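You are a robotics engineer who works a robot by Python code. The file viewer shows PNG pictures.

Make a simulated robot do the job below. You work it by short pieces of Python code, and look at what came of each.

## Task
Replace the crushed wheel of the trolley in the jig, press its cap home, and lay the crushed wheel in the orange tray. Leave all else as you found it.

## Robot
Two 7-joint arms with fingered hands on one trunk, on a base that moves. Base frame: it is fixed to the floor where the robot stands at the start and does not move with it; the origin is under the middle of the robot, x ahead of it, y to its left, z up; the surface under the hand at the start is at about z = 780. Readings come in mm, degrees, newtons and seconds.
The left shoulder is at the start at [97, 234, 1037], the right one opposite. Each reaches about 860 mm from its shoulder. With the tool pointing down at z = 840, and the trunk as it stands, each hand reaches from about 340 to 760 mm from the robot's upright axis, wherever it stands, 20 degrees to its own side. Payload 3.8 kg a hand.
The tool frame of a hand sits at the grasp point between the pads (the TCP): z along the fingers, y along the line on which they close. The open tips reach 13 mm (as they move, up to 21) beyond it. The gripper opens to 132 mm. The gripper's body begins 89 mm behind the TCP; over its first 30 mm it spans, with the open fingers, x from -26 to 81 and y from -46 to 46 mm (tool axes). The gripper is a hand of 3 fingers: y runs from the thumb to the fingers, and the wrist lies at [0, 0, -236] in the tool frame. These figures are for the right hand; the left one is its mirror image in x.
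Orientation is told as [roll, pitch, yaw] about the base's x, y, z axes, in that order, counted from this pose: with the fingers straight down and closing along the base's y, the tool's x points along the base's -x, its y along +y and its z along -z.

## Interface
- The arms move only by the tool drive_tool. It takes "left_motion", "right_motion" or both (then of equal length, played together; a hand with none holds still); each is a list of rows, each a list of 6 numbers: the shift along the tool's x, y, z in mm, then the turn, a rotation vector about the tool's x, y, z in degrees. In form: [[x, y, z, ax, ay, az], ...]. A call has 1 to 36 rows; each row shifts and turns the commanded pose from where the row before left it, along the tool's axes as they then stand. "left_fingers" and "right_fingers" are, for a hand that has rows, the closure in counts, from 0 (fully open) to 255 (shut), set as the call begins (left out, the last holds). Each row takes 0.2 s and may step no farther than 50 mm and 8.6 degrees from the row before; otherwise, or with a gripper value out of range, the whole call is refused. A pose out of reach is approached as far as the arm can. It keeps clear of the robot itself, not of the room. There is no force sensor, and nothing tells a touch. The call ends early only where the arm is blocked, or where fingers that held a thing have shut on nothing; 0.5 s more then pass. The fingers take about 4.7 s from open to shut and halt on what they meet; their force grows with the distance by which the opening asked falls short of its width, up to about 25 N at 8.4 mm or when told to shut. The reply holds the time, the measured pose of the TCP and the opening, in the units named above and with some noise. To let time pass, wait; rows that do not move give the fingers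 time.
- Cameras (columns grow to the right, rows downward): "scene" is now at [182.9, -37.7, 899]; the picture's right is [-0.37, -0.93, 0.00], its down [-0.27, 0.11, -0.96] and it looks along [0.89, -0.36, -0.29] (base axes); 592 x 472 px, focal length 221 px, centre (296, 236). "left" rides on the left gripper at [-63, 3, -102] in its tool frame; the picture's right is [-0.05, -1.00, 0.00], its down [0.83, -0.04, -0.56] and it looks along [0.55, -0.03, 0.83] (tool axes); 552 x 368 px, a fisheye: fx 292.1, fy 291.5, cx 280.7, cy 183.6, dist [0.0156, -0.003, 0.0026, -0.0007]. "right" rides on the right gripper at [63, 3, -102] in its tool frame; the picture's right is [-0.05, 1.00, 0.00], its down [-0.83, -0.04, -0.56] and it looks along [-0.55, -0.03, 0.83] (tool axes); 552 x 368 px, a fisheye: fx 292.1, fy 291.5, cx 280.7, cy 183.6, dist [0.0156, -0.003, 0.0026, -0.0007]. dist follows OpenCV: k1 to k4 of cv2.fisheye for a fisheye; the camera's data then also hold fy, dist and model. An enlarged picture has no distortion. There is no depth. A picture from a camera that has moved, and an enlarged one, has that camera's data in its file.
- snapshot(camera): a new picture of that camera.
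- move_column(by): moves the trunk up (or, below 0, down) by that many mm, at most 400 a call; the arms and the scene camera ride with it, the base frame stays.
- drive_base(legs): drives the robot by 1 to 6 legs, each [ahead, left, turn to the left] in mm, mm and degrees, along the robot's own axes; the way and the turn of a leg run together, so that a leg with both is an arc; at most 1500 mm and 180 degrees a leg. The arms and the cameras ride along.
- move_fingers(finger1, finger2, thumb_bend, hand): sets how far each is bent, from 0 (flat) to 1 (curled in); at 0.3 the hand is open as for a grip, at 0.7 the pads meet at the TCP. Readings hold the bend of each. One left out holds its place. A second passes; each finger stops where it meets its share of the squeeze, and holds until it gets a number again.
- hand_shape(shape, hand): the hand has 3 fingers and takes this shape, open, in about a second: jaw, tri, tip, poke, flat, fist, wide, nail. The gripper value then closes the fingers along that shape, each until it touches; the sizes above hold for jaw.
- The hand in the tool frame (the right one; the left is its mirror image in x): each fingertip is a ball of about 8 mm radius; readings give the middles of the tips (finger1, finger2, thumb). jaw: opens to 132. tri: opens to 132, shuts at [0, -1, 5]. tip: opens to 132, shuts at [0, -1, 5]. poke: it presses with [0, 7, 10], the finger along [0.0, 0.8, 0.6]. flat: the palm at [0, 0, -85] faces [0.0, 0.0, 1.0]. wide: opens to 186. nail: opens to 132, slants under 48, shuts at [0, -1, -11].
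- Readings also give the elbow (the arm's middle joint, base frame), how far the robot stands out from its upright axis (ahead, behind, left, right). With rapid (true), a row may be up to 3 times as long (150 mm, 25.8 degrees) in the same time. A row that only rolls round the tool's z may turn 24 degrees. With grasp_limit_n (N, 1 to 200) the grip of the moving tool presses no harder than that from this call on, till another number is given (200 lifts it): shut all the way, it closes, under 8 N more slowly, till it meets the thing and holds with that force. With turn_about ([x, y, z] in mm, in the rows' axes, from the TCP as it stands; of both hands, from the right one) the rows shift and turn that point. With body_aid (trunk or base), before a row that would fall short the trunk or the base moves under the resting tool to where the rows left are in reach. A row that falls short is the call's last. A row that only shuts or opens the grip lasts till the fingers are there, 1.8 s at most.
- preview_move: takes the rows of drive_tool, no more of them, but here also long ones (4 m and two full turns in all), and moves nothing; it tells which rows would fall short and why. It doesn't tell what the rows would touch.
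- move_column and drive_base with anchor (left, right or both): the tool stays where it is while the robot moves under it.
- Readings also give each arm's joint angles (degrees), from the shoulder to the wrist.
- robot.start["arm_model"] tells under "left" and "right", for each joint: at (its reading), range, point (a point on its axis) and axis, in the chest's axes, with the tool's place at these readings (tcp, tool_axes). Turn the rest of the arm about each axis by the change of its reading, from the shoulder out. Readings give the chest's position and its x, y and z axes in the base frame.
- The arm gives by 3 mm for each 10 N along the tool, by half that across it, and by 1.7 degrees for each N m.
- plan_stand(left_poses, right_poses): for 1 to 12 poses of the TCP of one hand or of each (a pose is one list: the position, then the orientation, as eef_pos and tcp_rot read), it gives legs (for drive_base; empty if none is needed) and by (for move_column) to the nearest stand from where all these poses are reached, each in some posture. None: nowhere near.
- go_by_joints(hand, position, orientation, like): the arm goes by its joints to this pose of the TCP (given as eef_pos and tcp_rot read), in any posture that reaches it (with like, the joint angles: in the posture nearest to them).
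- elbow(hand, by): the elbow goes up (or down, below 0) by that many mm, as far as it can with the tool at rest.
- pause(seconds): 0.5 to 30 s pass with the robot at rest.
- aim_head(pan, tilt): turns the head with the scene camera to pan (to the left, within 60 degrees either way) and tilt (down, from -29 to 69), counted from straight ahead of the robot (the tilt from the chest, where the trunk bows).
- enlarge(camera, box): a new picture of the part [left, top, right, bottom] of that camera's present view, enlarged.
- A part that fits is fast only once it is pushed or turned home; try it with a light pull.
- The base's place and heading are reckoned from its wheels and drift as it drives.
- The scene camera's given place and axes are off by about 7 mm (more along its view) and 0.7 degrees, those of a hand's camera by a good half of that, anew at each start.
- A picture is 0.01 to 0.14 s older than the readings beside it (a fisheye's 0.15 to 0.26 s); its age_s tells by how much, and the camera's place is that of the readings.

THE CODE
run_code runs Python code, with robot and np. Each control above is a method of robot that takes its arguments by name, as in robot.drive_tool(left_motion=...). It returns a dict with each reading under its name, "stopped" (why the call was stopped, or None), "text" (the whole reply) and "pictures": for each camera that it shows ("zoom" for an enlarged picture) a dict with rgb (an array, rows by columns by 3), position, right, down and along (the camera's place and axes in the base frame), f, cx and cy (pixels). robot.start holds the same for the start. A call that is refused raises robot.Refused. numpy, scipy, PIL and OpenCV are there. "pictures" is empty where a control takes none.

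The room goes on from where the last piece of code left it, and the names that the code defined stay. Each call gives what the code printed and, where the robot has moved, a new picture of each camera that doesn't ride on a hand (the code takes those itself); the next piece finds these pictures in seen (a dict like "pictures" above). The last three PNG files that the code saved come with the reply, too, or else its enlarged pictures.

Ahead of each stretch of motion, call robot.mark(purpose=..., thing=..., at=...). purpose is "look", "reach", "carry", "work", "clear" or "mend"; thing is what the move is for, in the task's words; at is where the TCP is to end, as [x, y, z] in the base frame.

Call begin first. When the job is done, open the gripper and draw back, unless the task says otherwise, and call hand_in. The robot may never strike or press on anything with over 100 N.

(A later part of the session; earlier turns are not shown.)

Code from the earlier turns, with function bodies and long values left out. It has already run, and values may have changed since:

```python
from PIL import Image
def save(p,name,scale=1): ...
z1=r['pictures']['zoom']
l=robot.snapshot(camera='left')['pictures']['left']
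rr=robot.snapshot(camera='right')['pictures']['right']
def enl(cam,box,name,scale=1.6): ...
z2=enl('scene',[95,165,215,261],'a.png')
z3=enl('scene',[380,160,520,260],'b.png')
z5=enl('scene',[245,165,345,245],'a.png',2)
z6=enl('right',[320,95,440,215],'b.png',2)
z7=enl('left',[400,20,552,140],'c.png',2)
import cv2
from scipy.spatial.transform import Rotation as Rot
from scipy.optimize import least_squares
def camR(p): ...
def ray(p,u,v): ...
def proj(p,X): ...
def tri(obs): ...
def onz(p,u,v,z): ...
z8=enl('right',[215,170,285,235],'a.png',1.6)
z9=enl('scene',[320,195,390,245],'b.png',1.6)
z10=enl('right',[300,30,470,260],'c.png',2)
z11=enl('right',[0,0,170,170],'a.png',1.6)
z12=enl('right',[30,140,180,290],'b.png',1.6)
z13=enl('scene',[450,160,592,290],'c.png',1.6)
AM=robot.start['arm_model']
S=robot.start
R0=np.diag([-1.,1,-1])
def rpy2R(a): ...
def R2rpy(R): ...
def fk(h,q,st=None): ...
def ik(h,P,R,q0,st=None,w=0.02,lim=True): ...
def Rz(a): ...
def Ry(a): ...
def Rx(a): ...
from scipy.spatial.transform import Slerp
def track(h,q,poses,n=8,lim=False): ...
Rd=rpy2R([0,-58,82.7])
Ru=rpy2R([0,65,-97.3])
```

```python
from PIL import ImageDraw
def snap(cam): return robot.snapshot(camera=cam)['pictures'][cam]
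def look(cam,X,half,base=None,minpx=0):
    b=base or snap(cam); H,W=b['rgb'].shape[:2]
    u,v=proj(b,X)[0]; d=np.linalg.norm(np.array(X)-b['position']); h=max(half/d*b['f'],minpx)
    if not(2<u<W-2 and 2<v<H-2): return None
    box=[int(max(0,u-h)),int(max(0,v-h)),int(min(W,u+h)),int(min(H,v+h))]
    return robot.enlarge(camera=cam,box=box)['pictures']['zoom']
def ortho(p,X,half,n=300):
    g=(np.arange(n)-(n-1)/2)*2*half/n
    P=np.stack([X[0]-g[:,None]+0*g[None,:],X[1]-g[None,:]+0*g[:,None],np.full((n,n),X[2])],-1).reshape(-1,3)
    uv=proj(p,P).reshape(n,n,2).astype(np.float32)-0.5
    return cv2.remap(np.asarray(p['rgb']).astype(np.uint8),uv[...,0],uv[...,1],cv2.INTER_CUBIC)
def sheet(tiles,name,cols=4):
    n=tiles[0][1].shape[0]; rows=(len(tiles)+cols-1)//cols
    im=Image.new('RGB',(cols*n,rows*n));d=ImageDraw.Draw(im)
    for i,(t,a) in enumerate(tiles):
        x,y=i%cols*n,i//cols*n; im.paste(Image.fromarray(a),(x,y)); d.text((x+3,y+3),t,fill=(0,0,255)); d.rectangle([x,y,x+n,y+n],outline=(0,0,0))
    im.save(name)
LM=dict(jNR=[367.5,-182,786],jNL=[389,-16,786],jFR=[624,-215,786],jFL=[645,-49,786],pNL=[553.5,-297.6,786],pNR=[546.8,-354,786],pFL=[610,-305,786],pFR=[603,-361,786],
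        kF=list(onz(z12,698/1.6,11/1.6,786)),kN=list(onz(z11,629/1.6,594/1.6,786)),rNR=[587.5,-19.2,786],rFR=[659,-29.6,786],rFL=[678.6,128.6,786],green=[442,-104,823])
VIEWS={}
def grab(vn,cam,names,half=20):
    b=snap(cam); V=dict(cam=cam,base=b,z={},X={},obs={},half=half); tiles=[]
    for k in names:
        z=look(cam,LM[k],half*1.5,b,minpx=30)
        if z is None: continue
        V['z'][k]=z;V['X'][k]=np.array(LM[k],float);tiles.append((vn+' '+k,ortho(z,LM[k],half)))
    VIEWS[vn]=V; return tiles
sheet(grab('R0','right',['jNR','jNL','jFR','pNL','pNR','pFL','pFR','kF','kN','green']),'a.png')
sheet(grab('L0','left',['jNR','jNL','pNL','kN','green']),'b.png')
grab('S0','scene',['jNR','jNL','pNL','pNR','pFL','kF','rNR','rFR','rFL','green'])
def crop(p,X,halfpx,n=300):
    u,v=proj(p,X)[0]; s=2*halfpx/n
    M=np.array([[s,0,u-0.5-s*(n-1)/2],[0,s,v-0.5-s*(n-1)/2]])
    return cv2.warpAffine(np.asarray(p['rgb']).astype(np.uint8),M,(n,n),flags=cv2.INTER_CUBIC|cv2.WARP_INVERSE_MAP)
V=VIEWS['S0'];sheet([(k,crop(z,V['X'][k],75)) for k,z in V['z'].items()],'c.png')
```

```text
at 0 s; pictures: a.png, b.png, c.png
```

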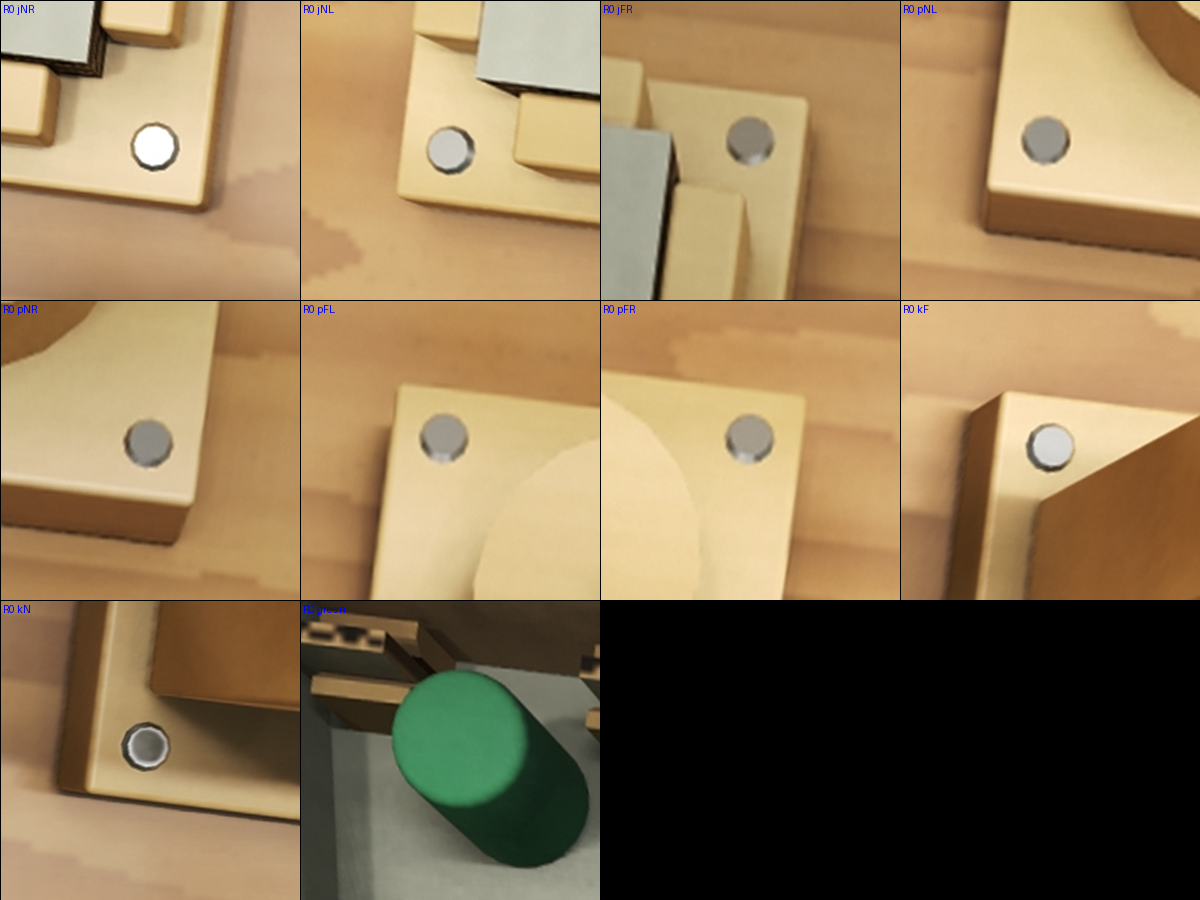

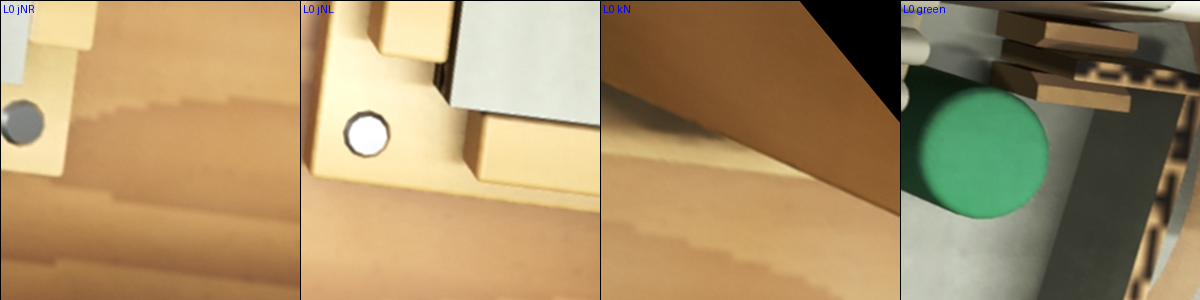

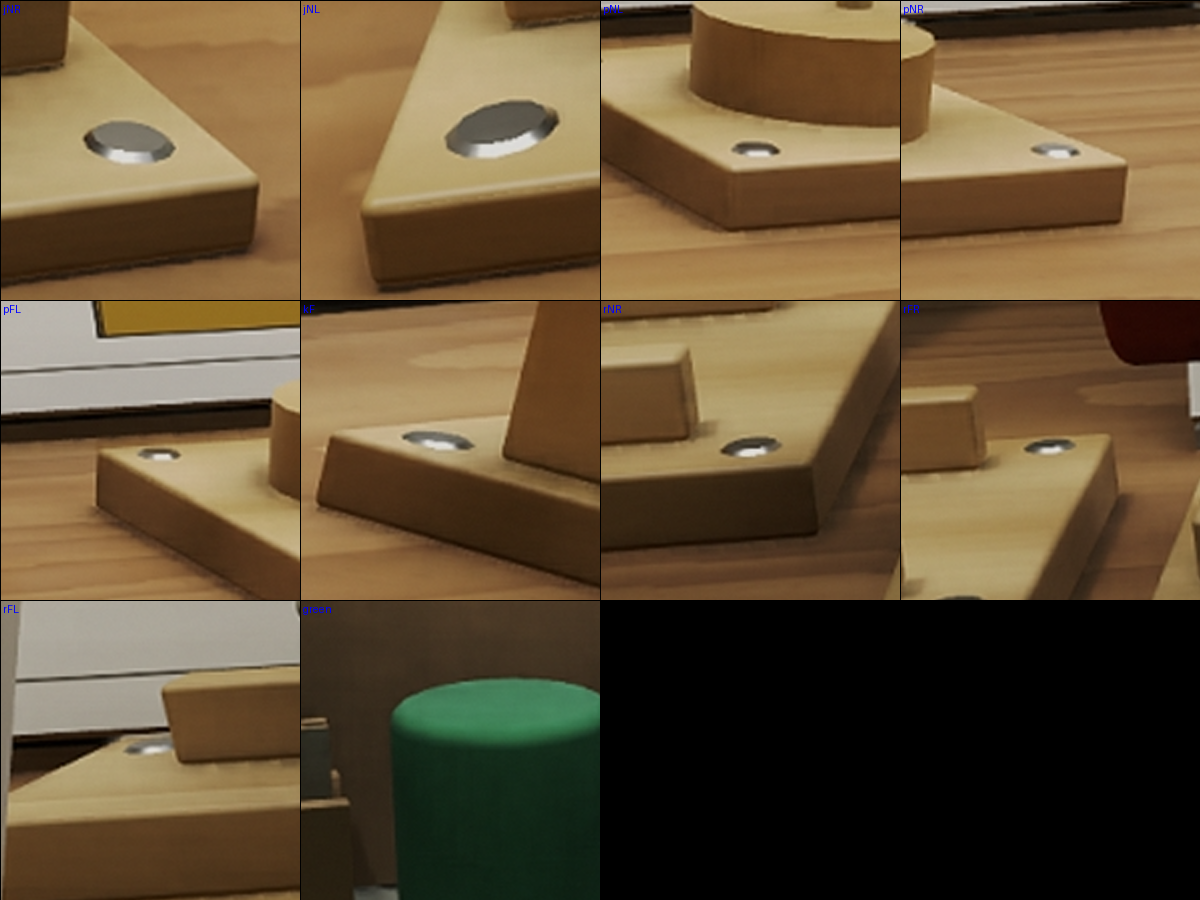

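```python
def rec_ortho(vn,d,n=300):
    V=VIEWS[vn]
    for k,(x,y) in d.items():
        x%=n;y%=n;s=2*V['half']/n
        P=V['X'][k]+np.array([-(y-(n-1)/2)*s,-(x-(n-1)/2)*s,0])
        z=V['z'][k]; c=camR(z)@(P-z['position']); V['obs'][k]=c/np.linalg.norm(c)
def rec_crop(vn,d,halfpx=75,n=300):
    V=VIEWS[vn]
    for k,(x,y) in d.items():
        x%=n;y%=n;s=2*halfpx/n; z=V['z'][k]
        u,v=proj(z,V['X'][k])[0]+np.array([x-(n-1)/2,y-(n-1)/2])*s
        V['obs'][k]=camR(z)@ray(z,u,v)[1]
rec_ortho('R0',dict(jNR=(154.5,146.5),jNL=(450,150),jFR=(750,140),pNL=(1045.5,140),pNR=(148,443),pFL=(443.5,438.5),pFR=(749,439),kF=(1050,447.5),kN=(145.5,746),green=(459.5,738)))
rec_ortho('L0',dict(jNR=(21,122.5),jNL=(366.5,133.5),green=(983,152)))
rec_crop('S0',dict(jNR=(129,143),jNL=(502,131),pNL=(755.5,150),pNR=(1055,151),pFL=(158.5,455),kF=(437,442),rNR=(750,448),rFR=(1049,447.5),rFL=(150,748.5),green=(499,710)))
tiles=[];FT={}
for h in ('left','right'):
    P=np.array(S[h+'_eef_pos']);R=rpy2R(S[h+'_tcp_rot']);b=snap(h)
    print(h,R.T@(b['position']-P),(camR(b)@R).round(4).tolist())
    for i,t in enumerate(S[h+'_fingertips']):
        X=P+R@np.array(t); z=look(h,X,18,b);FT[h,i]=z
        a=np.asarray(z['rgb']).astype(np.uint8).copy()
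        d=X-z['position'];D=np.linalg.norm(d);d/=D;e1=np.cross(d,[0,0,1]);e1/=np.linalg.norm(e1);e2=np.cross(d,e1)
        an=np.linspace(0,2*np.pi,60);uv=proj(z,X+8*(np.outer(np.cos(an),e1)+np.outer(np.sin(an),e2)))
        for u,v in uv: cv2.circle(a,(int(u),int(v)),2,(255,0,0),-1)
        tiles.append((h+str(i),cv2.resize(a,(400,400))))
sheet(tiles,'a.png',3)
```

```text
left [ -64.88    3.3  -102.09] [[-0.0529, -0.9986, 0.0006], [0.8303, -0.0444, -0.5556], [0.5548, -0.0289, 0.8315]]
right [  64.21    2.38 -100.7 ] [[-0.0498, 0.9988, -0.0009], [-0.8294, -0.042, -0.5572], [-0.5565, -0.0271, 0.8304]]
at 0 s; pictures: a.png
```

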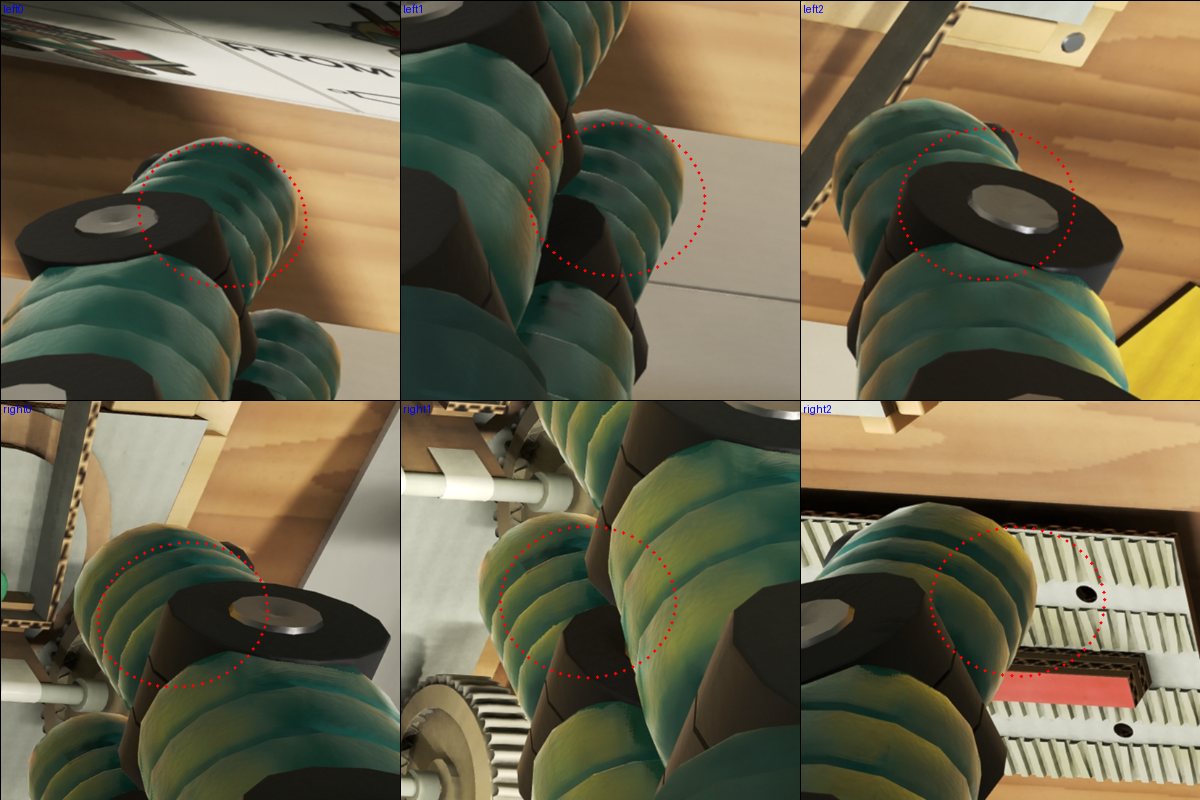

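```python
def orth(M):
    U,_,Vt=np.linalg.svd(M);return U@Vt
MOUNT={'right':(np.array([63.4,3.1,-101.7]),orth(np.array([[-0.0531,0.9986,0],[-0.8303,-0.0444,-0.5556],[-0.5548,-0.0293,0.8315]]))),
       'left':(np.array([-63.4,3.1,-101.7]),orth(np.array([[-0.0531,-0.9986,0],[0.8303,-0.0444,-0.5556],[0.5548,-0.0293,0.8315]])))}
TIPN={'right':[[12,74,5],[-12,74,5],[0,-75,4]],'left':[[-12,74,5],[12,74,5],[0,-75,4]]}
FO={('left',0):(214,209),('left',1):(596,185),('left',2):(920,174),('right',0):(160,595),('right',1):(566,588),('right',2):(949,578)}
TIPOBS=[]
for (h,i),(x,y) in FO.items():
    z=FT[h,i];H,W=z['rgb'].shape[:2]
    TIPOBS.append((h,np.array(TIPN[h][i],float),camR(z)@ray(z,(x%400)*W/400,(y%400)*H/400)[1],1.2))
CAL={c:np.zeros(6) for c in ('left','right','scene')}; VC={}
def campose(b,c,vc=None):
    R=orth(camR(b));P=b['position']+R.T@c[:3];R=Rot.from_rotvec(np.radians(c[3:])).as_matrix()@R
    if vc is not None: P=P+vc[:3];R=Rot.from_rotvec(np.radians(vc[3:])).as_matrix()@R
    return P,R
SCREW=lambda k:k[0] in 'jpkr' and k[1].isupper()
def BA(verbose=True):
    names=sorted({k for V in VIEWS.values() for k in V['obs']});vs=[v for v in VIEWS if VIEWS[v]['obs']];cams=list(CAL)
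    def un(x):
        c={k:x[6*i:6*i+6] for i,k in enumerate(cams)};o=18
        v={k:x[o+6*i:o+6*i+6] for i,k in enumerate(vs)};o+=6*len(vs)
        L={k:x[o+3*i:o+3*i+3] for i,k in enumerate(names)};return c,v,L,x[-1]
    def f(x,rep=False):
        c,v,L,zs=un(x);r=[]
        for vn in vs:
            V=VIEWS[vn];P,R=campose(V['base'],c[V['cam']],v[vn]);e={}
            for k,d in V['obs'].items():
                q=R@(L[k]-P);res=q-d*(d@q);r+=list(res/(0.12 if SCREW(k) else 0.25));e[k]=round(float(np.linalg.norm(res)),2)
            r+=list(v[vn][:3]/0.6)+list(v[vn][3:]/0.1)
            if rep: print(vn,v[vn],e)
        for h,T,d,sg in TIPOBS:
            p,R=MOUNT[h];P=p+R.T@c[h][:3];R=Rot.from_rotvec(np.radians(c[h][3:])).as_matrix()@R
            q=R@(T-P);r+=list((q-d*(d@q))/sg)
        for k in cams:
            s=1 if k=='scene' else 0.6
            r+=list(c[k][:3]/(5*s))+list(c[k][3:]/(0.55*s))
        for k in names:
            if SCREW(k): r.append((L[k][2]-zs)/0.05)
            r+=list((L[k]-np.array(LM[k]))/300)
        r.append((zs-786.5)/5)
        return np.array(r)
    x0=np.r_[np.concatenate([CAL[k] for k in cams]),np.concatenate([VC.get(k,np.zeros(6)) for k in vs]),np.concatenate([LM[k] for k in names]),786]
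    s=least_squares(f,x0);c,v,L,zs=un(s.x)
    sd=np.sqrt(np.diag(np.linalg.inv(s.jac.T@s.jac)));cs,_,Ls,_=un(sd)
    if verbose:
        f(s.x,True);print('cost',2*s.cost,'z',zs)
        for k in cams: print(k,c[k],'+-',cs[k])
        for k in names: print(k,L[k],'+-',Ls[k])
    CAL.update({k:c[k].copy() for k in c});VC.update({k:v[k].copy() for k in v});LM.update({k:L[k].copy() for k in L})
def cor(p,cam,vn=None):
    P,R=campose(p,CAL[cam],VC.get(vn));q=dict(p);q.update(position=P,right=R[0],down=R[1],along=R[2]);return q
BA()
for a,b in (('jNR','jFR'),('jNR','jNL'),('pNL','pFL'),('pNR','pNL'),('rNR','rFR'),('rFR','rFL'),('kN','kF')):
    d=LM[b]-LM[a];print(a,b,np.linalg.norm(d).round(2),np.degrees(np.arctan2(d[1],d[0])).round(2))
zS1=enl('scene',[280,172,340,242],'a.png',2)
zS2=enl('scene',[200,172,260,246],'b.png',2)
zR1=enl('right',[335,118,405,192],'c.png',2)
```

```text
R0 [ 0.09 -0.   -0.24 -0.05  0.01 -0.03] {'jNR': 0.13, 'jNL': 0.07, 'jFR': 0.0, 'pNL': 0.12, 'pNR': 0.05, 'pFL': 0.06, 'pFR': 0.0, 'kF': 0.11, 'kN': 0.0, 'green': 0.12}
L0 [-0.01 -0.04  0.25  0.02 -0.04 -0.02] {'jNR': 0.02, 'jNL': 0.02, 'green': 0.01}
S0 [-0.08  0.04  0.02  0.    0.02 -0.01] {'jNR': 0.27, 'jNL': 0.15, 'pNL': 0.25, 'pNR': 0.05, 'pFL': 0.2, 'kF': 0.13, 'rNR': 0.04, 'rFR': 0.05, 'rFL': 0.04, 'green': 0.13}
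cost 42.59269094096653 z 784.4822867783403
left [ 2.96  1.01 -5.35  0.18 -0.46 -0.33] +- [1.   0.89 1.07 0.24 0.19 0.18]
right [ 4.    1.64  4.94 -0.51 -0.07 -0.15] +- [0.93 0.83 1.07 0.21 0.18 0.17]
scene [-0.41  0.67 -6.16  0.12  0.64 -0.26] +- [1.22 1.8  1.33 0.11 0.21 0.12]
green [ 442.04 -103.7   825.22] +- [0.96 0.82 1.72]
jFR [ 621.72 -211.36  784.48] +- [1.6  1.28 1.87]
jNL [389.67 -12.68 784.5 ] +- [1.12 0.84 1.87]
jNR [ 368.21 -178.29  784.44] +- [1.1  0.89 1.87]
kF [ 408.98 -469.59  784.49] +- [1.51 2.25 1.87]
kN [ 262.37 -451.58  784.48] +- [1.77 2.31 1.87]
pFL [ 607.82 -299.22  784.45] +- [1.62 1.45 1.87]
pFR [ 600.66 -355.21  784.48] +- [1.7  1.64 1.87]
pNL [ 552.26 -292.3   784.52] +- [1.41 1.37 1.87]
pNR [ 545.06 -348.23  784.48] +- [1.49 1.58 1.87]
rFL [692.13 144.06 784.48] +- [2.5  1.87 1.87]
rFR [668.25 -20.93 784.48] +- [2.04 1.32 1.87]
rNR [594.09 -11.05 784.48] +- [1.69 1.16 1.87]
jNR jFR 255.66 -7.43
jNR jNL 167.0 82.62
pNL pFL 56.0 -7.1
pNR pNL 56.39 82.67
rNR rFR 74.82 -7.59
rFR rFL 166.71 81.76
kN kF 147.72 -7.0
at 0 s; pictures: a.png, b.png, c.png
```

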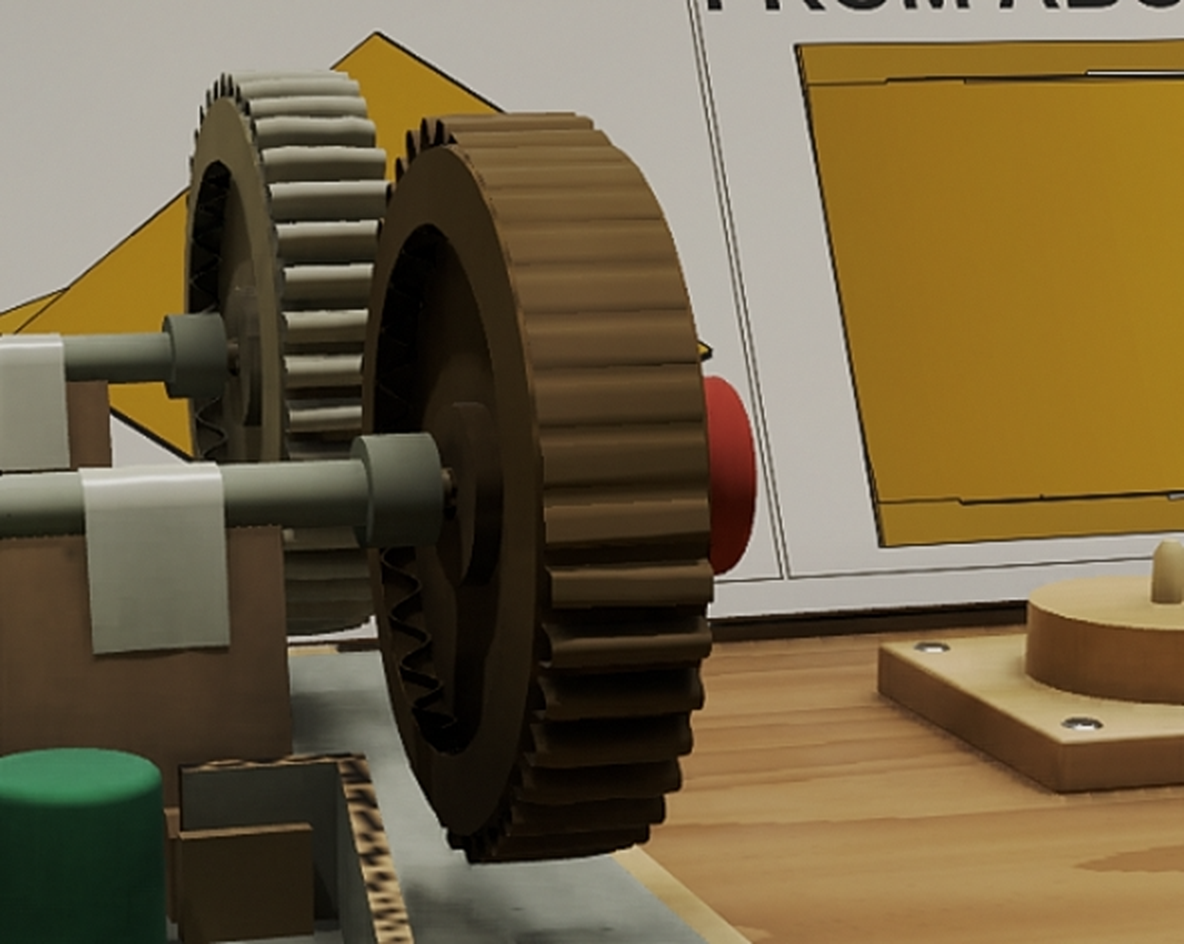

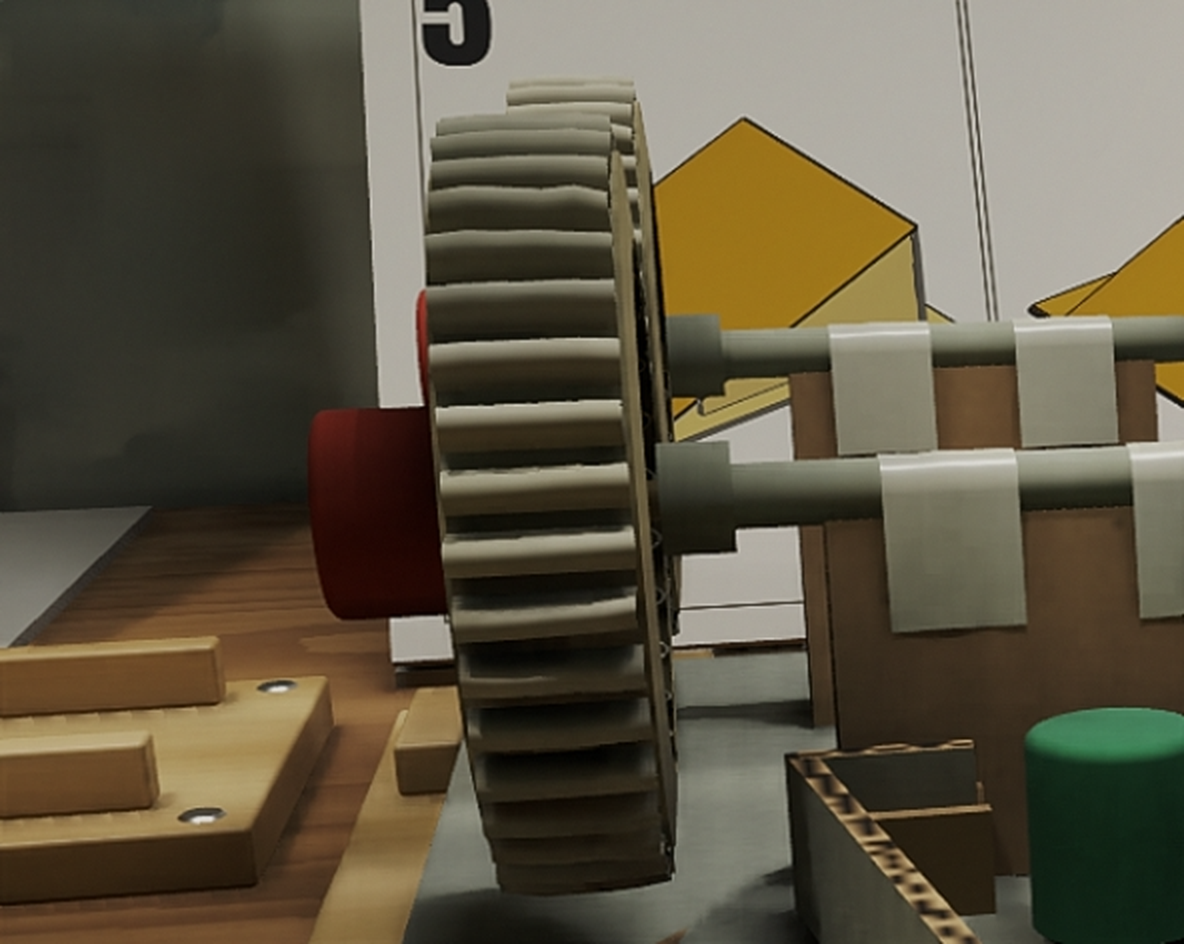

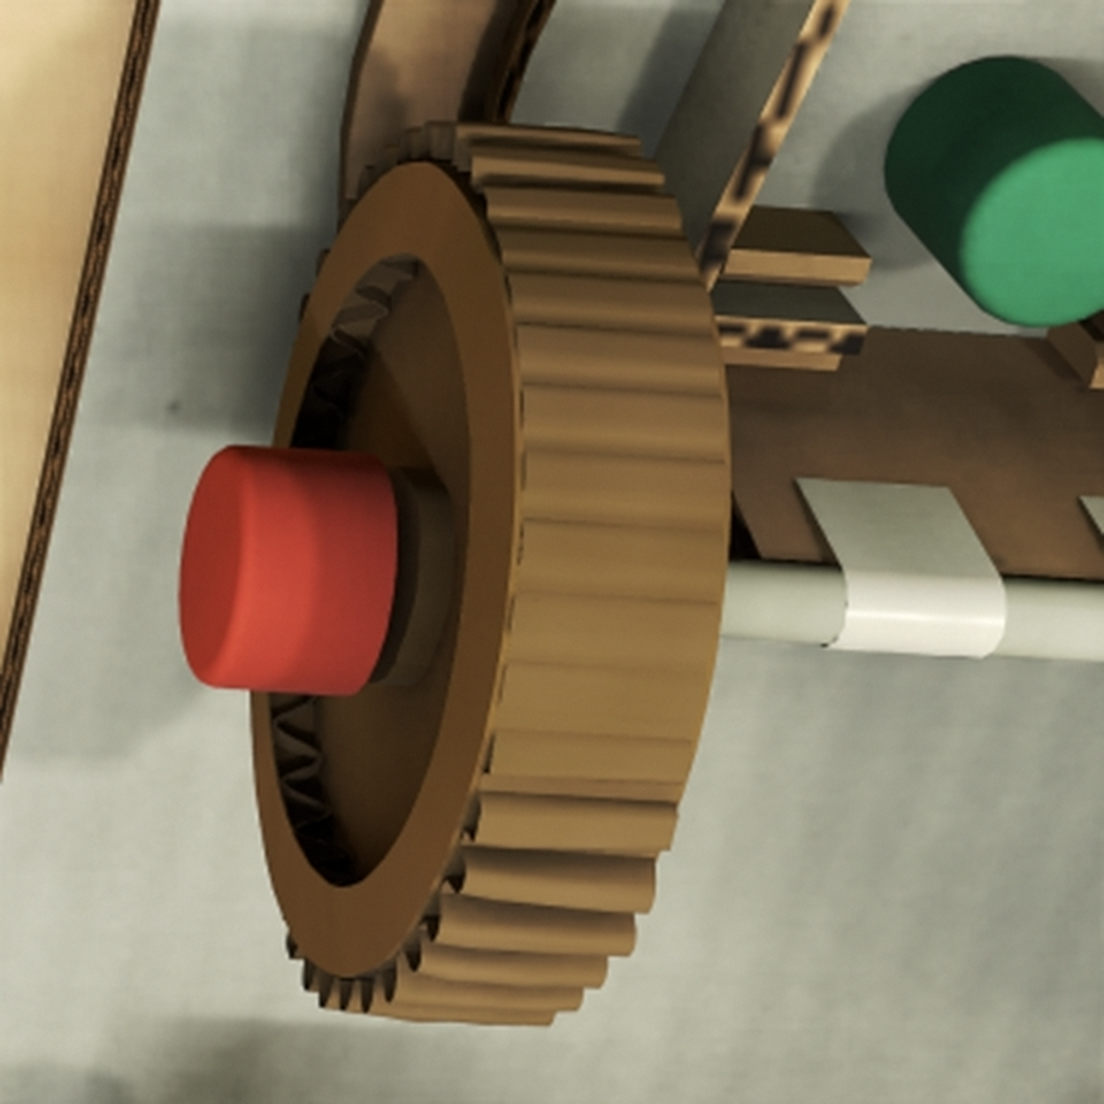

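```python
YAW=-7.35; TR=Rz(YAW)
def B(t): return np.array(t,float)@TR.T      # table -> base
def T(b): return np.array(b,float)@TR        # base -> table
def onp(p,u,v,ax,val):
    o,d=ray(p,u,v);o=T(o);d=T(d);return o+d*(val-o[ax])/d[ax]
cS1,cS2,cR1=cor(zS1,'scene','S0'),cor(zS2,'scene','S0'),cor(zR1,'right','R0');c6=cor(z6,'right','R0');c7=cor(z7,'left','L0')
def line_uz(obs):
    A=[];b=[]
    for p,u,v in obs:
        o,d=ray(p,u,v);o=T(o)[[0,2]];d=T(d)[[0,2]];n=np.array([d[1],-d[0]]);n/=np.linalg.norm(n);A.append(n);b.append(n@o)
    A=np.array(A);x=np.linalg.lstsq(A,np.array(b),rcond=None)[0];return x,A@x-b
(UA,ZA),res=line_uz([(cS1,290/2,494/2),(cS2,800/2,492/2),(cR1,770/2,602/2),(c6,880/2,619/2),(c7,380/2,676/2),(c7,270/2,650/2)]);print(UA,ZA,res)
print('green',T(LM['green']),'cams',T(cS1['position']),T(cR1['position']))
for k in LM: print(k,T(LM[k]))
def circ(c,r,ax=(0,1,0),n=90):
    ax=np.array(ax,float);ax/=np.linalg.norm(ax);e1=np.cross(ax,[0,0,1] if abs(ax[2])<0.9 else [1,0,0]);e1/=np.linalg.norm(e1);e2=np.cross(ax,e1)
    a=np.linspace(0,2*np.pi,n);return np.array(c)+r*(np.outer(np.cos(a),e1)+np.outer(np.sin(a),e2))
def fitc(p,pts,v0,s=2):
    def f(x): return [np.hypot(*(onp(p,u/s,v/s,1,x[0])[[0,2]]-[UA,ZA]))-x[1] for u,v in pts]
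    r=least_squares(f,[v0,20]);return r.x,np.array(r.fun)
print('outer face inner ring',fitc(cR1,[(403,254),(470,440),(345,886),(272,715)],-105))
print('outer face outer ring',fitc(cR1,[(425,163),(517,430),(345,976),(252,720)],-105))
print('inner face inner ring',fitc(cS1,[(428,225),(503,500),(451,752),(376,400)],-90))
print('cap outer',fitc(cR1,[(235,446),(179,595),(208,686),(252,540)],-120))
print('cap inner',fitc(cR1,[(372,453),(398,545),(345,694)],-108))
print('collar',onp(cS1,362/2,435/2,0,UA),onp(cS1,428/2,432/2,0,UA),onp(cS1,432/2,544/2,0,UA))
print('left collar, cap',onp(cS2,730/2,441/2,0,UA),onp(cS2,656/2,443/2,0,UA),onp(cS2,318/2,411/2,0,UA),onp(cS2,335/2,619/2,0,UA))
print('tread far',onp(cR1,450/2,1018/2,2,ZA))
def overlay(p,curves,name,scale=2,col=(0,255,255)):
    im=Image.fromarray(np.asarray(p['rgb']).astype(np.uint8));im=im.resize((int(im.width*scale),int(im.height*scale)),Image.LANCZOS);d=ImageDraw.Draw(im)
    for c in curves:
        for u,v in proj(p,B(c))*scale: d.ellipse([u-1,v-1,u+0.5,v+0.5],fill=col)
    im.save(name)
# obstacles
c13=cor(z13,'scene','S0');c12=cor(z12,'right','R0');c3=cor(z3,'scene','S0');cS=cor(S['pictures']['scene'],'scene','S0');c2=cor(z2,'scene','S0')
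X,e=tri([(c13,388/1.6,117/1.6),(c12,527/1.6,113/1.6)]);print('post corner',T(X),e)
X,e=tri([(c13,412/1.6,102/1.6),(c12,520/1.6,99/1.6)]);print('deck corner',T(X),e)
print('spare hub',onp(c2,379/1.6,376/1.6,0,628),'top',onp(c2,345/1.6,202/1.6,0,628),onp(c2,260/1.6,204/1.6,0,628))
print('rail ends',onp(c2,168/1.6,529/1.6,2,784.3),onp(c2,836/1.6,488/1.6,2,784.3),onp(c2,794/1.6,552/1.6,2,784.3))
print('poster foot',onp(cS,170,248,2,779),onp(cS,99,329,2,779),'rear posters',onp(cS,179,224,2,779),onp(cS,381,215,2,779))
```

```text
478.93460618608424 846.1608753072222 [-0.21  0.05  0.15  0.17 -0.39  0.13]
green [451.67 -46.3  825.22] cams [180.35 -12.03 900.18] [ 322.81 -218.42 1159.77]
jNR [ 388.   -129.72  784.44]
jNL [388.09  37.28 784.5 ]
jFR [ 643.65 -130.08  784.48]
jFL [645.97  33.92 786.  ]
pNL [ 585.11 -219.25  784.52]
pNR [ 585.13 -275.63  784.48]
pFL [ 641.11 -219.    784.45]
pFR [ 641.17 -275.44  784.48]
kF [ 465.7  -413.41  784.49]
kN [ 317.98 -414.3   784.48]
rNR [590.62  65.04 784.48]
rFR [665.43  64.73 784.48]
rFL [668.01 231.42 784.48]
green [451.67 -46.3  825.22]
outer face inner ring (array([-107.93,   27.13]), array([ 0.43, -0.31,  0.14, -0.26]))
outer face outer ring (array([-107.21,   35.16]), array([ 0.14, -0.05, -0.06, -0.04]))
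inner face inner ring (array([-89.53,  26.7 ]), array([-0.29, -0.45,  1.18, -0.45]))
cap outer (array([-121.09,   10.84]), array([-0.17,  0.15, -0.21,  0.23]))
cap inner (array([-108.4 ,   10.51]), array([-0.02,  0.  ,  0.02]))
collar [478.93 -81.86 851.68] [478.93 -88.87 851.67] [478.93 -89.24 839.91]
left collar, cap [478.93 -11.44 851.88] [478.93  -4.07 852.03] [478.93  28.01 856.79] [478.93  28.86 835.68]
tread far [524.36 -89.32 846.16]
post corner [ 464.66 -421.62  878.  ] [0.0, 0.0]
deck corner [ 457.99 -419.15  882.4 ] [0.1, 0.1]
spare hub [628.   160.25 824.85] top [628.   159.6  863.97] [628.   176.07 864.05]
rail ends [660.97 225.19 784.3 ] [658.42  72.05 784.3 ] [598.55  72.43 784.3 ]
poster foot [552.21 103.79 779.  ] [360.36 105.24 779.  ] rear posters [723.52 129.5  779.  ] [ 683.88 -368.13  779.  ]
at 0 s; pictures: none, as the robot has not moved
```

```python
from scipy.interpolate import BSpline
print('poster top',onp(cS,118,27,1,105))
CMD={'left':[np.array([435.5,54.5,980.4]),rpy2R([0,0,0])],'right':[np.array([351.5,-264.4,1062.2]),rpy2R([0,0,0])]}
LAST=S
def path(h,wps,n=None,vmax=38,wmax=8,start=None):
    """smooth path: B-spline with the waypoints (base frame) as control points, eased at both ends"""
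    P0,Rs=start or CMD[h]
    Ps=np.array([P0]+[w[0] for w in wps],float);Rl=[Rs]+[w[1] for w in wps]
    Q=Rot.from_matrix(Rl).as_quat()
    for i in range(1,len(Q)):
        if Q[i]@Q[i-1]<0:Q[i]*=-1
    m=len(Ps);k=min(2,m-1);kn=np.r_[[0]*k,np.linspace(0,1,m-k+1),[1]*k]
    sp=BSpline(kn,np.c_[Ps,Q],k);t=np.linspace(0,1,400);D=sp(t);RR=Rot.from_quat(D[:,3:])
    c=np.r_[0,np.cumsum(np.maximum(np.linalg.norm(np.diff(D[:,:3],axis=0),axis=1)/vmax,np.degrees((RR[:-1].inv()*RR[1:]).magnitude())/wmax)+1e-9)]
    def prof(n): i=np.arange(n)+0.5;e=min(3.5,n/2);return np.sin(np.pi/2*np.minimum(1,np.minimum(i,n-i)/e))
    nn=2
    while prof(nn).sum()<c[-1]: nn+=1
    w=prof(max(nn,n or 0));s=np.cumsum(w)/w.sum()*c[-1];D=sp(np.interp(s,c,t))
    return [(d[:3],Rot.from_quat(d[3:]).as_matrix()) for d in D]
def rows(h,poses,start=None):
    P,R=start or CMD[h];out=[]
    for p,r in poses:
        out.append([float(x) for x in np.r_[R.T@(p-P),np.degrees(Rot.from_matrix(R.T@r).as_rotvec())]]);P,R=p,r
    return out
def status(r,hs=('left','right')):
    print('t',r['t'],'stopped',r['stopped'],'chest',r['chest position'],r['robot x, y, heading'])
    for h in hs:
        P=np.array(r[h+'_eef_pos']);R=rpy2R(r[h+'_tcp_rot'])
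        print(h,'T',T(P),'dev',T(P-CMD[h][0]),'rot dev',T(np.degrees(Rot.from_matrix(R@CMD[h][1].T).as_rotvec())),'w',r[h+'_grip_width'],r[h+'_fingertips'],r[h+'_bend'],'\n   q',r[h+'_joint angles'],'elbow T',T(r[h+'_elbow']))
def drive(left=None,right=None,lf=None,rf=None,**kw):
    global LAST
    ps={h:list(p) for h,p in (('left',left),('right',right)) if p is not None};n=max(len(p) for p in ps.values());a={}
    for h,p in ps.items():
        p+= [p[-1]]*(n-len(p));a[h+'_motion']=rows(h,p)
    if lf is not None:a['left_fingers']=int(lf)
    if rf is not None:a['right_fingers']=int(rf)
    r=robot.drive_tool(**a,**kw)
    for h,p in ps.items(): CMD[h]=[np.array(p[-1][0]),np.array(p[-1][1])]
    LAST=r;status(r,list(ps));return r
def hold(h,n=1): return [tuple(CMD[h])]*n
RL=rpy2R([0,0,90+YAW])
def RRt(th): return rpy2R([0,90-th,-90+YAW])
pr=path('right',[(B([479,-175,1010]),RRt(22)),(B([479,-155,920]),RRt(15))])
pl=path('left',[(B([450,0,1005]),rpy2R([0,0,35])),(B([479,-70,990]),RL),(B([479,-80,945]),RL)],n=len(pr))
print(len(pr),len(pl))
pv=robot.preview_move(left_motion=rows('left',pl),right_motion=rows('right',pr));print(pv['text'])
```

```text
poster top [ 522.13  105.   1050.92]
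18 18
right hand would fall short: row 15, 16, 17 (row 15: joint 1, 5 at its end (1 is at the shoulder); short by 17.0 mm and 9.0 degrees; another posture of the arm reaches the last pose; with body_aid the robot looks for a place from which the rows are in reach)
left fingertips at the last pose, as now bent (base frame): [[393.0, -120.0, 940.0], [390.0, -143.0, 940.0], [540.0, -151.0, 941.0]]
right fingertips at the last pose, as now bent (base frame): [[530.0, -216.0, 930.0], [529.0, -223.0, 907.0], [381.0, -201.0, 919.0]]
at 0 s; pictures: scene
```

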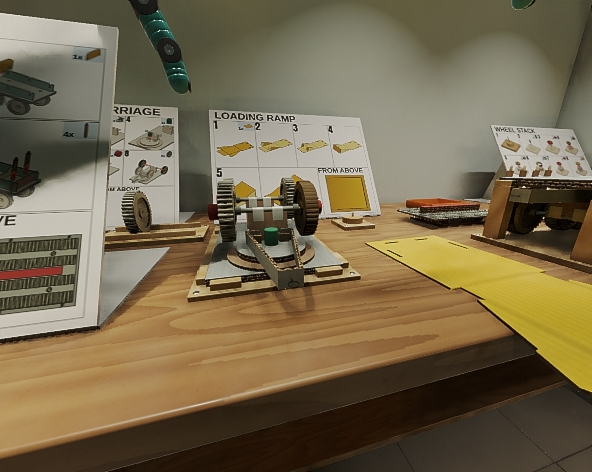

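```python
cL=cor(l,'left','L0');cRr=cor(rr,'right','R0')
print('edge by left cam',onp(cL,540/2,265/2,2,779),[onp(cL,715/2,1,1,v) for v in (103,105)])
print('edge by right cam',onp(cRr,982/2,158/2,1,105),onp(cRr,1050/2,320/2,1,105))
def family(h,P,R,N=60,seed=0):
    rg=np.array(AM[h]['range'],float);rs=np.random.RandomState(seed);out=[]
    for i in range(N):
        q,e=ik(h,P,R,rs.uniform(rg[:,0],rg[:,1]),w=0.002)
        if e<0.5: out.append((T(fk(h,q)[2][3]),q))
    out.sort(key=lambda a:(a[1][5]>0,a[0][2]))
    last=None
    for E,q in out:
        if last is None or np.linalg.norm(E-last)>25: print('  elbow',E.round(0),'q',q.round(0));last=E
for n,P,R in (('cap',[479,-123,848],RRt(15)),('spare',[628,160,833],RRt(45)),('fit',[479,-107,854],RRt(45))):
    print(n);family('right',B(P),R)
print('cap, camera down');family('right',B([479,-123,848]),RRt(20)@Rz(180))
```

```text
edge by left cam [354.99 103.39 779.  ] [array([ 496.43,  103.  , 1023.86]), array([ 495.69,  105.  , 1031.93])]
edge by right cam [357.54 105.   782.95] [431.78 105.   904.22]
cap
  elbow [ 251. -279.  729.] q [  49.   16.   37.  111.   92. -113.   40.]
  elbow [ 238. -325.  735.] q [  44.   24.   30.  111.   97. -103.   40.]
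  elbow [ 219. -415.  775.] q [ 37.  41.  17. 110. 110. -83.  35.]
  elbow [ 217. -473.  832.] q [ 33.  57.   6. 110. 123. -68.  27.]
  elbow [ 218. -488.  855.] q [ 33.  62.   3. 110. 127. -63.  24.]
  elbow [ 228. -514.  916.] q [ 33.  75.  -8. 110. 142. -53.  12.]
  elbow [ 281. -485. 1089.] q [ -66.  124.   65.  104. -161.  -49.  -37.]
  elbow [ 297. -464. 1119.] q [ -43.  129.   37.  105. -148.  -52.  -47.]
  elbow [ 255. -269.  729.] q [  50.   14.   38.  111.  -90.  115. -139.]
  elbow [ 231. -351.  742.] q [  42.   28.   26.  111.  -79.   97. -141.]
  elbow [ 221. -401.  766.] q [  38.   38.   19.  110.  -72.   86. -144.]
  elbow [ 216. -450.  805.] q [  34.   50.   11.  110.  -63.   74. -149.]
  elbow [ 217. -473.  832.] q [  33.   57.    7.  110.  -58.   68. -153.]
  elbow [ 228. -515.  919.] q [  34.   75.   -9.  110.  -37.   53. -169.]
  elbow [ 249. -522.  996.] q [ 44.  90. -30. 111. -14.  46. 172.]
  elbow [ 260. -517. 1028.] q [ 57.  95. -48. 112.  -4.  45. 162.]
  elbow [ 274. -508. 1062.] q [ 84.  98. -80. 112.   7.  45. 152.]
  elbow [ 311. -469. 1127.] q [ 139.   91. -147.  111.   30.   50.  130.]
  elbow [ 313. -438. 1142.] q [-33. 135.  21. 105.  43.  57. 125.]
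  elbow [ 330. -403. 1163.] q [-28. 143.  10. 106.  52.  64. 118.]
spare
  elbow [ 381. -109.  865.] q [ 89.   3.  10.  67.  40. -99.  38.]
  elbow [ 392. -134.  867.] q [ 88.   8.   0.  67.  49. -94.  42.]
  elbow [364. -67. 874.] q [  92.   -7.   26.   68.   23. -104.   29.]
  elbow [ 408. -170.  880.] q [ 89.  17. -13.  67.  62. -87.  47.]
  elbow [357. -52. 880.] q [  94.  -10.   32.   68.   17. -106.   25.]
  elbow [ 412. -178.  884.] q [ 90.  19. -16.  67.  65. -85.  48.]
  elbow [353. -42. 886.] q [  95.  -12.   37.   68.   12. -106.   22.]
  elbow [ 418. -192.  894.] q [ 91.  22. -22.  68.  71. -81.  50.]
  elbow [344. -18. 906.] q [ 100.  -17.   50.   68.    0. -107.   15.]
  elbow [ 429. -214.  916.] q [ 94.  28. -34.  68.  81. -74.  52.]
  elbow [ 439. -234.  950.] q [ 99.  35. -48.  68.  93. -65.  52.]
  elbow [ 331.   29. 1000.] q [125. -23. 100.  69. -38. -99.  -8.]
  elbow [ 448. -237. 1066.] q [122.  43. -95.  69. 138. -41.  38.]
  elbow [ 442. -216. 1108.] q [ 132.   40. -114.   68.  164.  -36.   23.]
  elbow [ 430. -180. 1144.] q [ 141.   34. -134.   68. -164.  -36.    4.]
  elbow [ 419. -148. 1160.] q [ 146.   28. -147.   68. -143.  -40.   -9.]
  elbow [ 383. -113.  865.] q [  89.    3.    8.   67. -139.   98. -141.]
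  elbow [ 402. -157.  874.] q [  89.   14.   -8.   67. -122.   90. -134.]
  elbow [ 439. -233.  947.] q [  99.   34.  -47.   68.  -88.   66. -128.]
  elbow [ 447. -245.  996.] q [ 108.   40.  -66.   68.  -71.   54. -130.]
  elbow [ 333.   30. 1035.] q [133. -20. 116.  68. 131.  94. 166.]
  elbow [ 337.   26. 1061.] q [138. -18. 127.  68. 123.  89. 162.]
  elbow [ 449. -238. 1063.] q [ 122.   43.  -94.   69.  -43.   42. -141.]
  elbow [ 337.   25. 1064.] q [139. -17. 129.  68. 122.  89. 162.]
  elbow [ 448. -236. 1070.] q [ 123.   42.  -97.   69.  -40.   41. -143.]
  elbow [ 348.    8. 1105.] q [146. -10. 147.  68. 109.  80. 158.]
  elbow [ 433. -189. 1137.] q [ 139.   36. -129.   68.    9.   36. -172.]
  elbow [ 419. -150. 1160.] q [ 146.   28. -146.   68.   36.   40.  172.]
fit
  elbow [ 309. -338.  783.] q [  56.   33.   17.  119.   83. -115.   58.]
  elbow [ 301. -402.  818.] q [  53.   46.    9.  119.   91. -100.   58.]
  elbow [ 294. -450.  865.] q [ 52.  59.   1. 119.  98. -87.  57.]
  elbow [ 291. -473.  900.] q [ 52.  67.  -4. 119. 103. -78.  56.]
  elbow [ 287. -498.  973.] q [ 57.  81. -18. 119. 112. -63.  51.]
  elbow [ 287. -502.  999.] q [ 61.  86. -25. 119. 116. -58.  48.]
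  elbow [ 287. -503. 1033.] q [ 70.  92. -38. 120. 122. -52.  44.]
  elbow [ 287. -501. 1059.] q [ 81.  95. -53. 120. 126. -48.  41.]
  elbow [ 289. -494. 1091.] q [104.  98. -79. 121. 132. -43.  35.]
  elbow [ 365.  -12. 1111.] q [ 144.   -7.  126.  121.  -81. -115.  -72.]
  elbow [ 284. -463. 1146.] q [-29. 127.  47. 113. 155. -37.  17.]
  elbow [ 292. -397. 1219.] q [  -6.  143.   12.  115. -164.  -35.  -18.]
  elbow [ 309. -339.  783.] q [  56.   33.   17.  119.  -97.  115. -122.]
  elbow [ 302. -392.  811.] q [  54.   44.   11.  119.  -90.  103. -122.]
  elbow [ 299. -413.  826.] q [  53.   49.    8.  119.  -88.   97. -122.]
  elbow [ 294. -447.  861.] q [  52.   58.    2.  119.  -83.   87. -122.]
  elbow [ 289. -486.  928.] q [  53.   73.   -9.  119.  -74.   72. -126.]
  elbow [ 288. -494.  954.] q [  55.   78.  -14.  119.  -70.   67. -128.]
  elbow [ 287. -503. 1017.] q [  65.   89.  -31.  120.  -61.   55. -134.]
  elbow [ 288. -499. 1068.] q [  86.   96.  -59.  121.  -52.   46. -141.]
  elbow [ 365.  -12. 1111.] q [144.  -7. 126. 121.  99. 115. 108.]
  elbow [ 286. -449. 1168.] q [ -18.  130.   33.  114.  -15.   35. -172.]
  elbow [ 289. -419. 1201.] q [ -9. 138.  19. 114.   4.  34. 172.]
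  elbow [ 363.  -67. 1203.] q [158.   8. 144. 120.  88.  93. 107.]
  elbow [ 294. -381. 1230.] q [ -4. 147.   9. 115.  23.  36. 155.]
cap, camera down
  elbow [ 261. -283.  734.] q [  50.   17.   36.  113.   89. -115. -137.]
  elbow [ 243. -344.  745.] q [  44.   28.   27.  112.   97. -102. -138.]
  elbow [ 229. -416.  781.] q [  38.   42.   17.  112.  106.  -85. -141.]
  elbow [ 226. -443.  803.] q [  37.   49.   13.  112.  111.  -78. -144.]
  elbow [ 234. -517.  934.] q [  35.   78.   -9.  112.  139.  -53. -163.]
  elbow [ 293. -485. 1117.] q [ 134.   96. -135.  113. -164.  -44.  143.]
  elbow [ 424. -136. 1136.] q [ 142.   19.  146.  113.  -89. -115.   95.]
  elbow [ 329. -385. 1185.] q [ -22.  147.    4.  108. -126.  -62.  118.]
  elbow [ 228. -426.  788.] q [ 38.  45.  15. 112. -72.  83.  38.]
  elbow [ 225. -479.  845.] q [ 35.  59.   6. 112. -61.  68.  31.]
  elbow [ 227. -499.  882.] q [ 34.  67.   0. 112. -53.  61.  26.]
  elbow [ 231. -513.  917.] q [ 35.  75.  -6. 112. -45.  55.  20.]
  elbow [ 244. -522.  980.] q [ 40.  87. -20. 112. -29.  47.   6.]
  elbow [ 253. -521. 1016.] q [ 49.  93. -34. 113. -18.  44.  -3.]
  elbow [ 262. -516. 1044.] q [ 64.  97. -53. 113.  -8.  43. -12.]
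  elbow [ 271. -508. 1069.] q [ 86.  99. -79. 114.  -1.  42. -20.]
  elbow [ 424. -136. 1136.] q [142.  19. 146. 113.  91. 115. -85.]
  elbow [ 329. -385. 1185.] q [-22. 147.   4. 108.  54.  62. -62.]
at 0 s; pictures: none, as the robot has not moved
```

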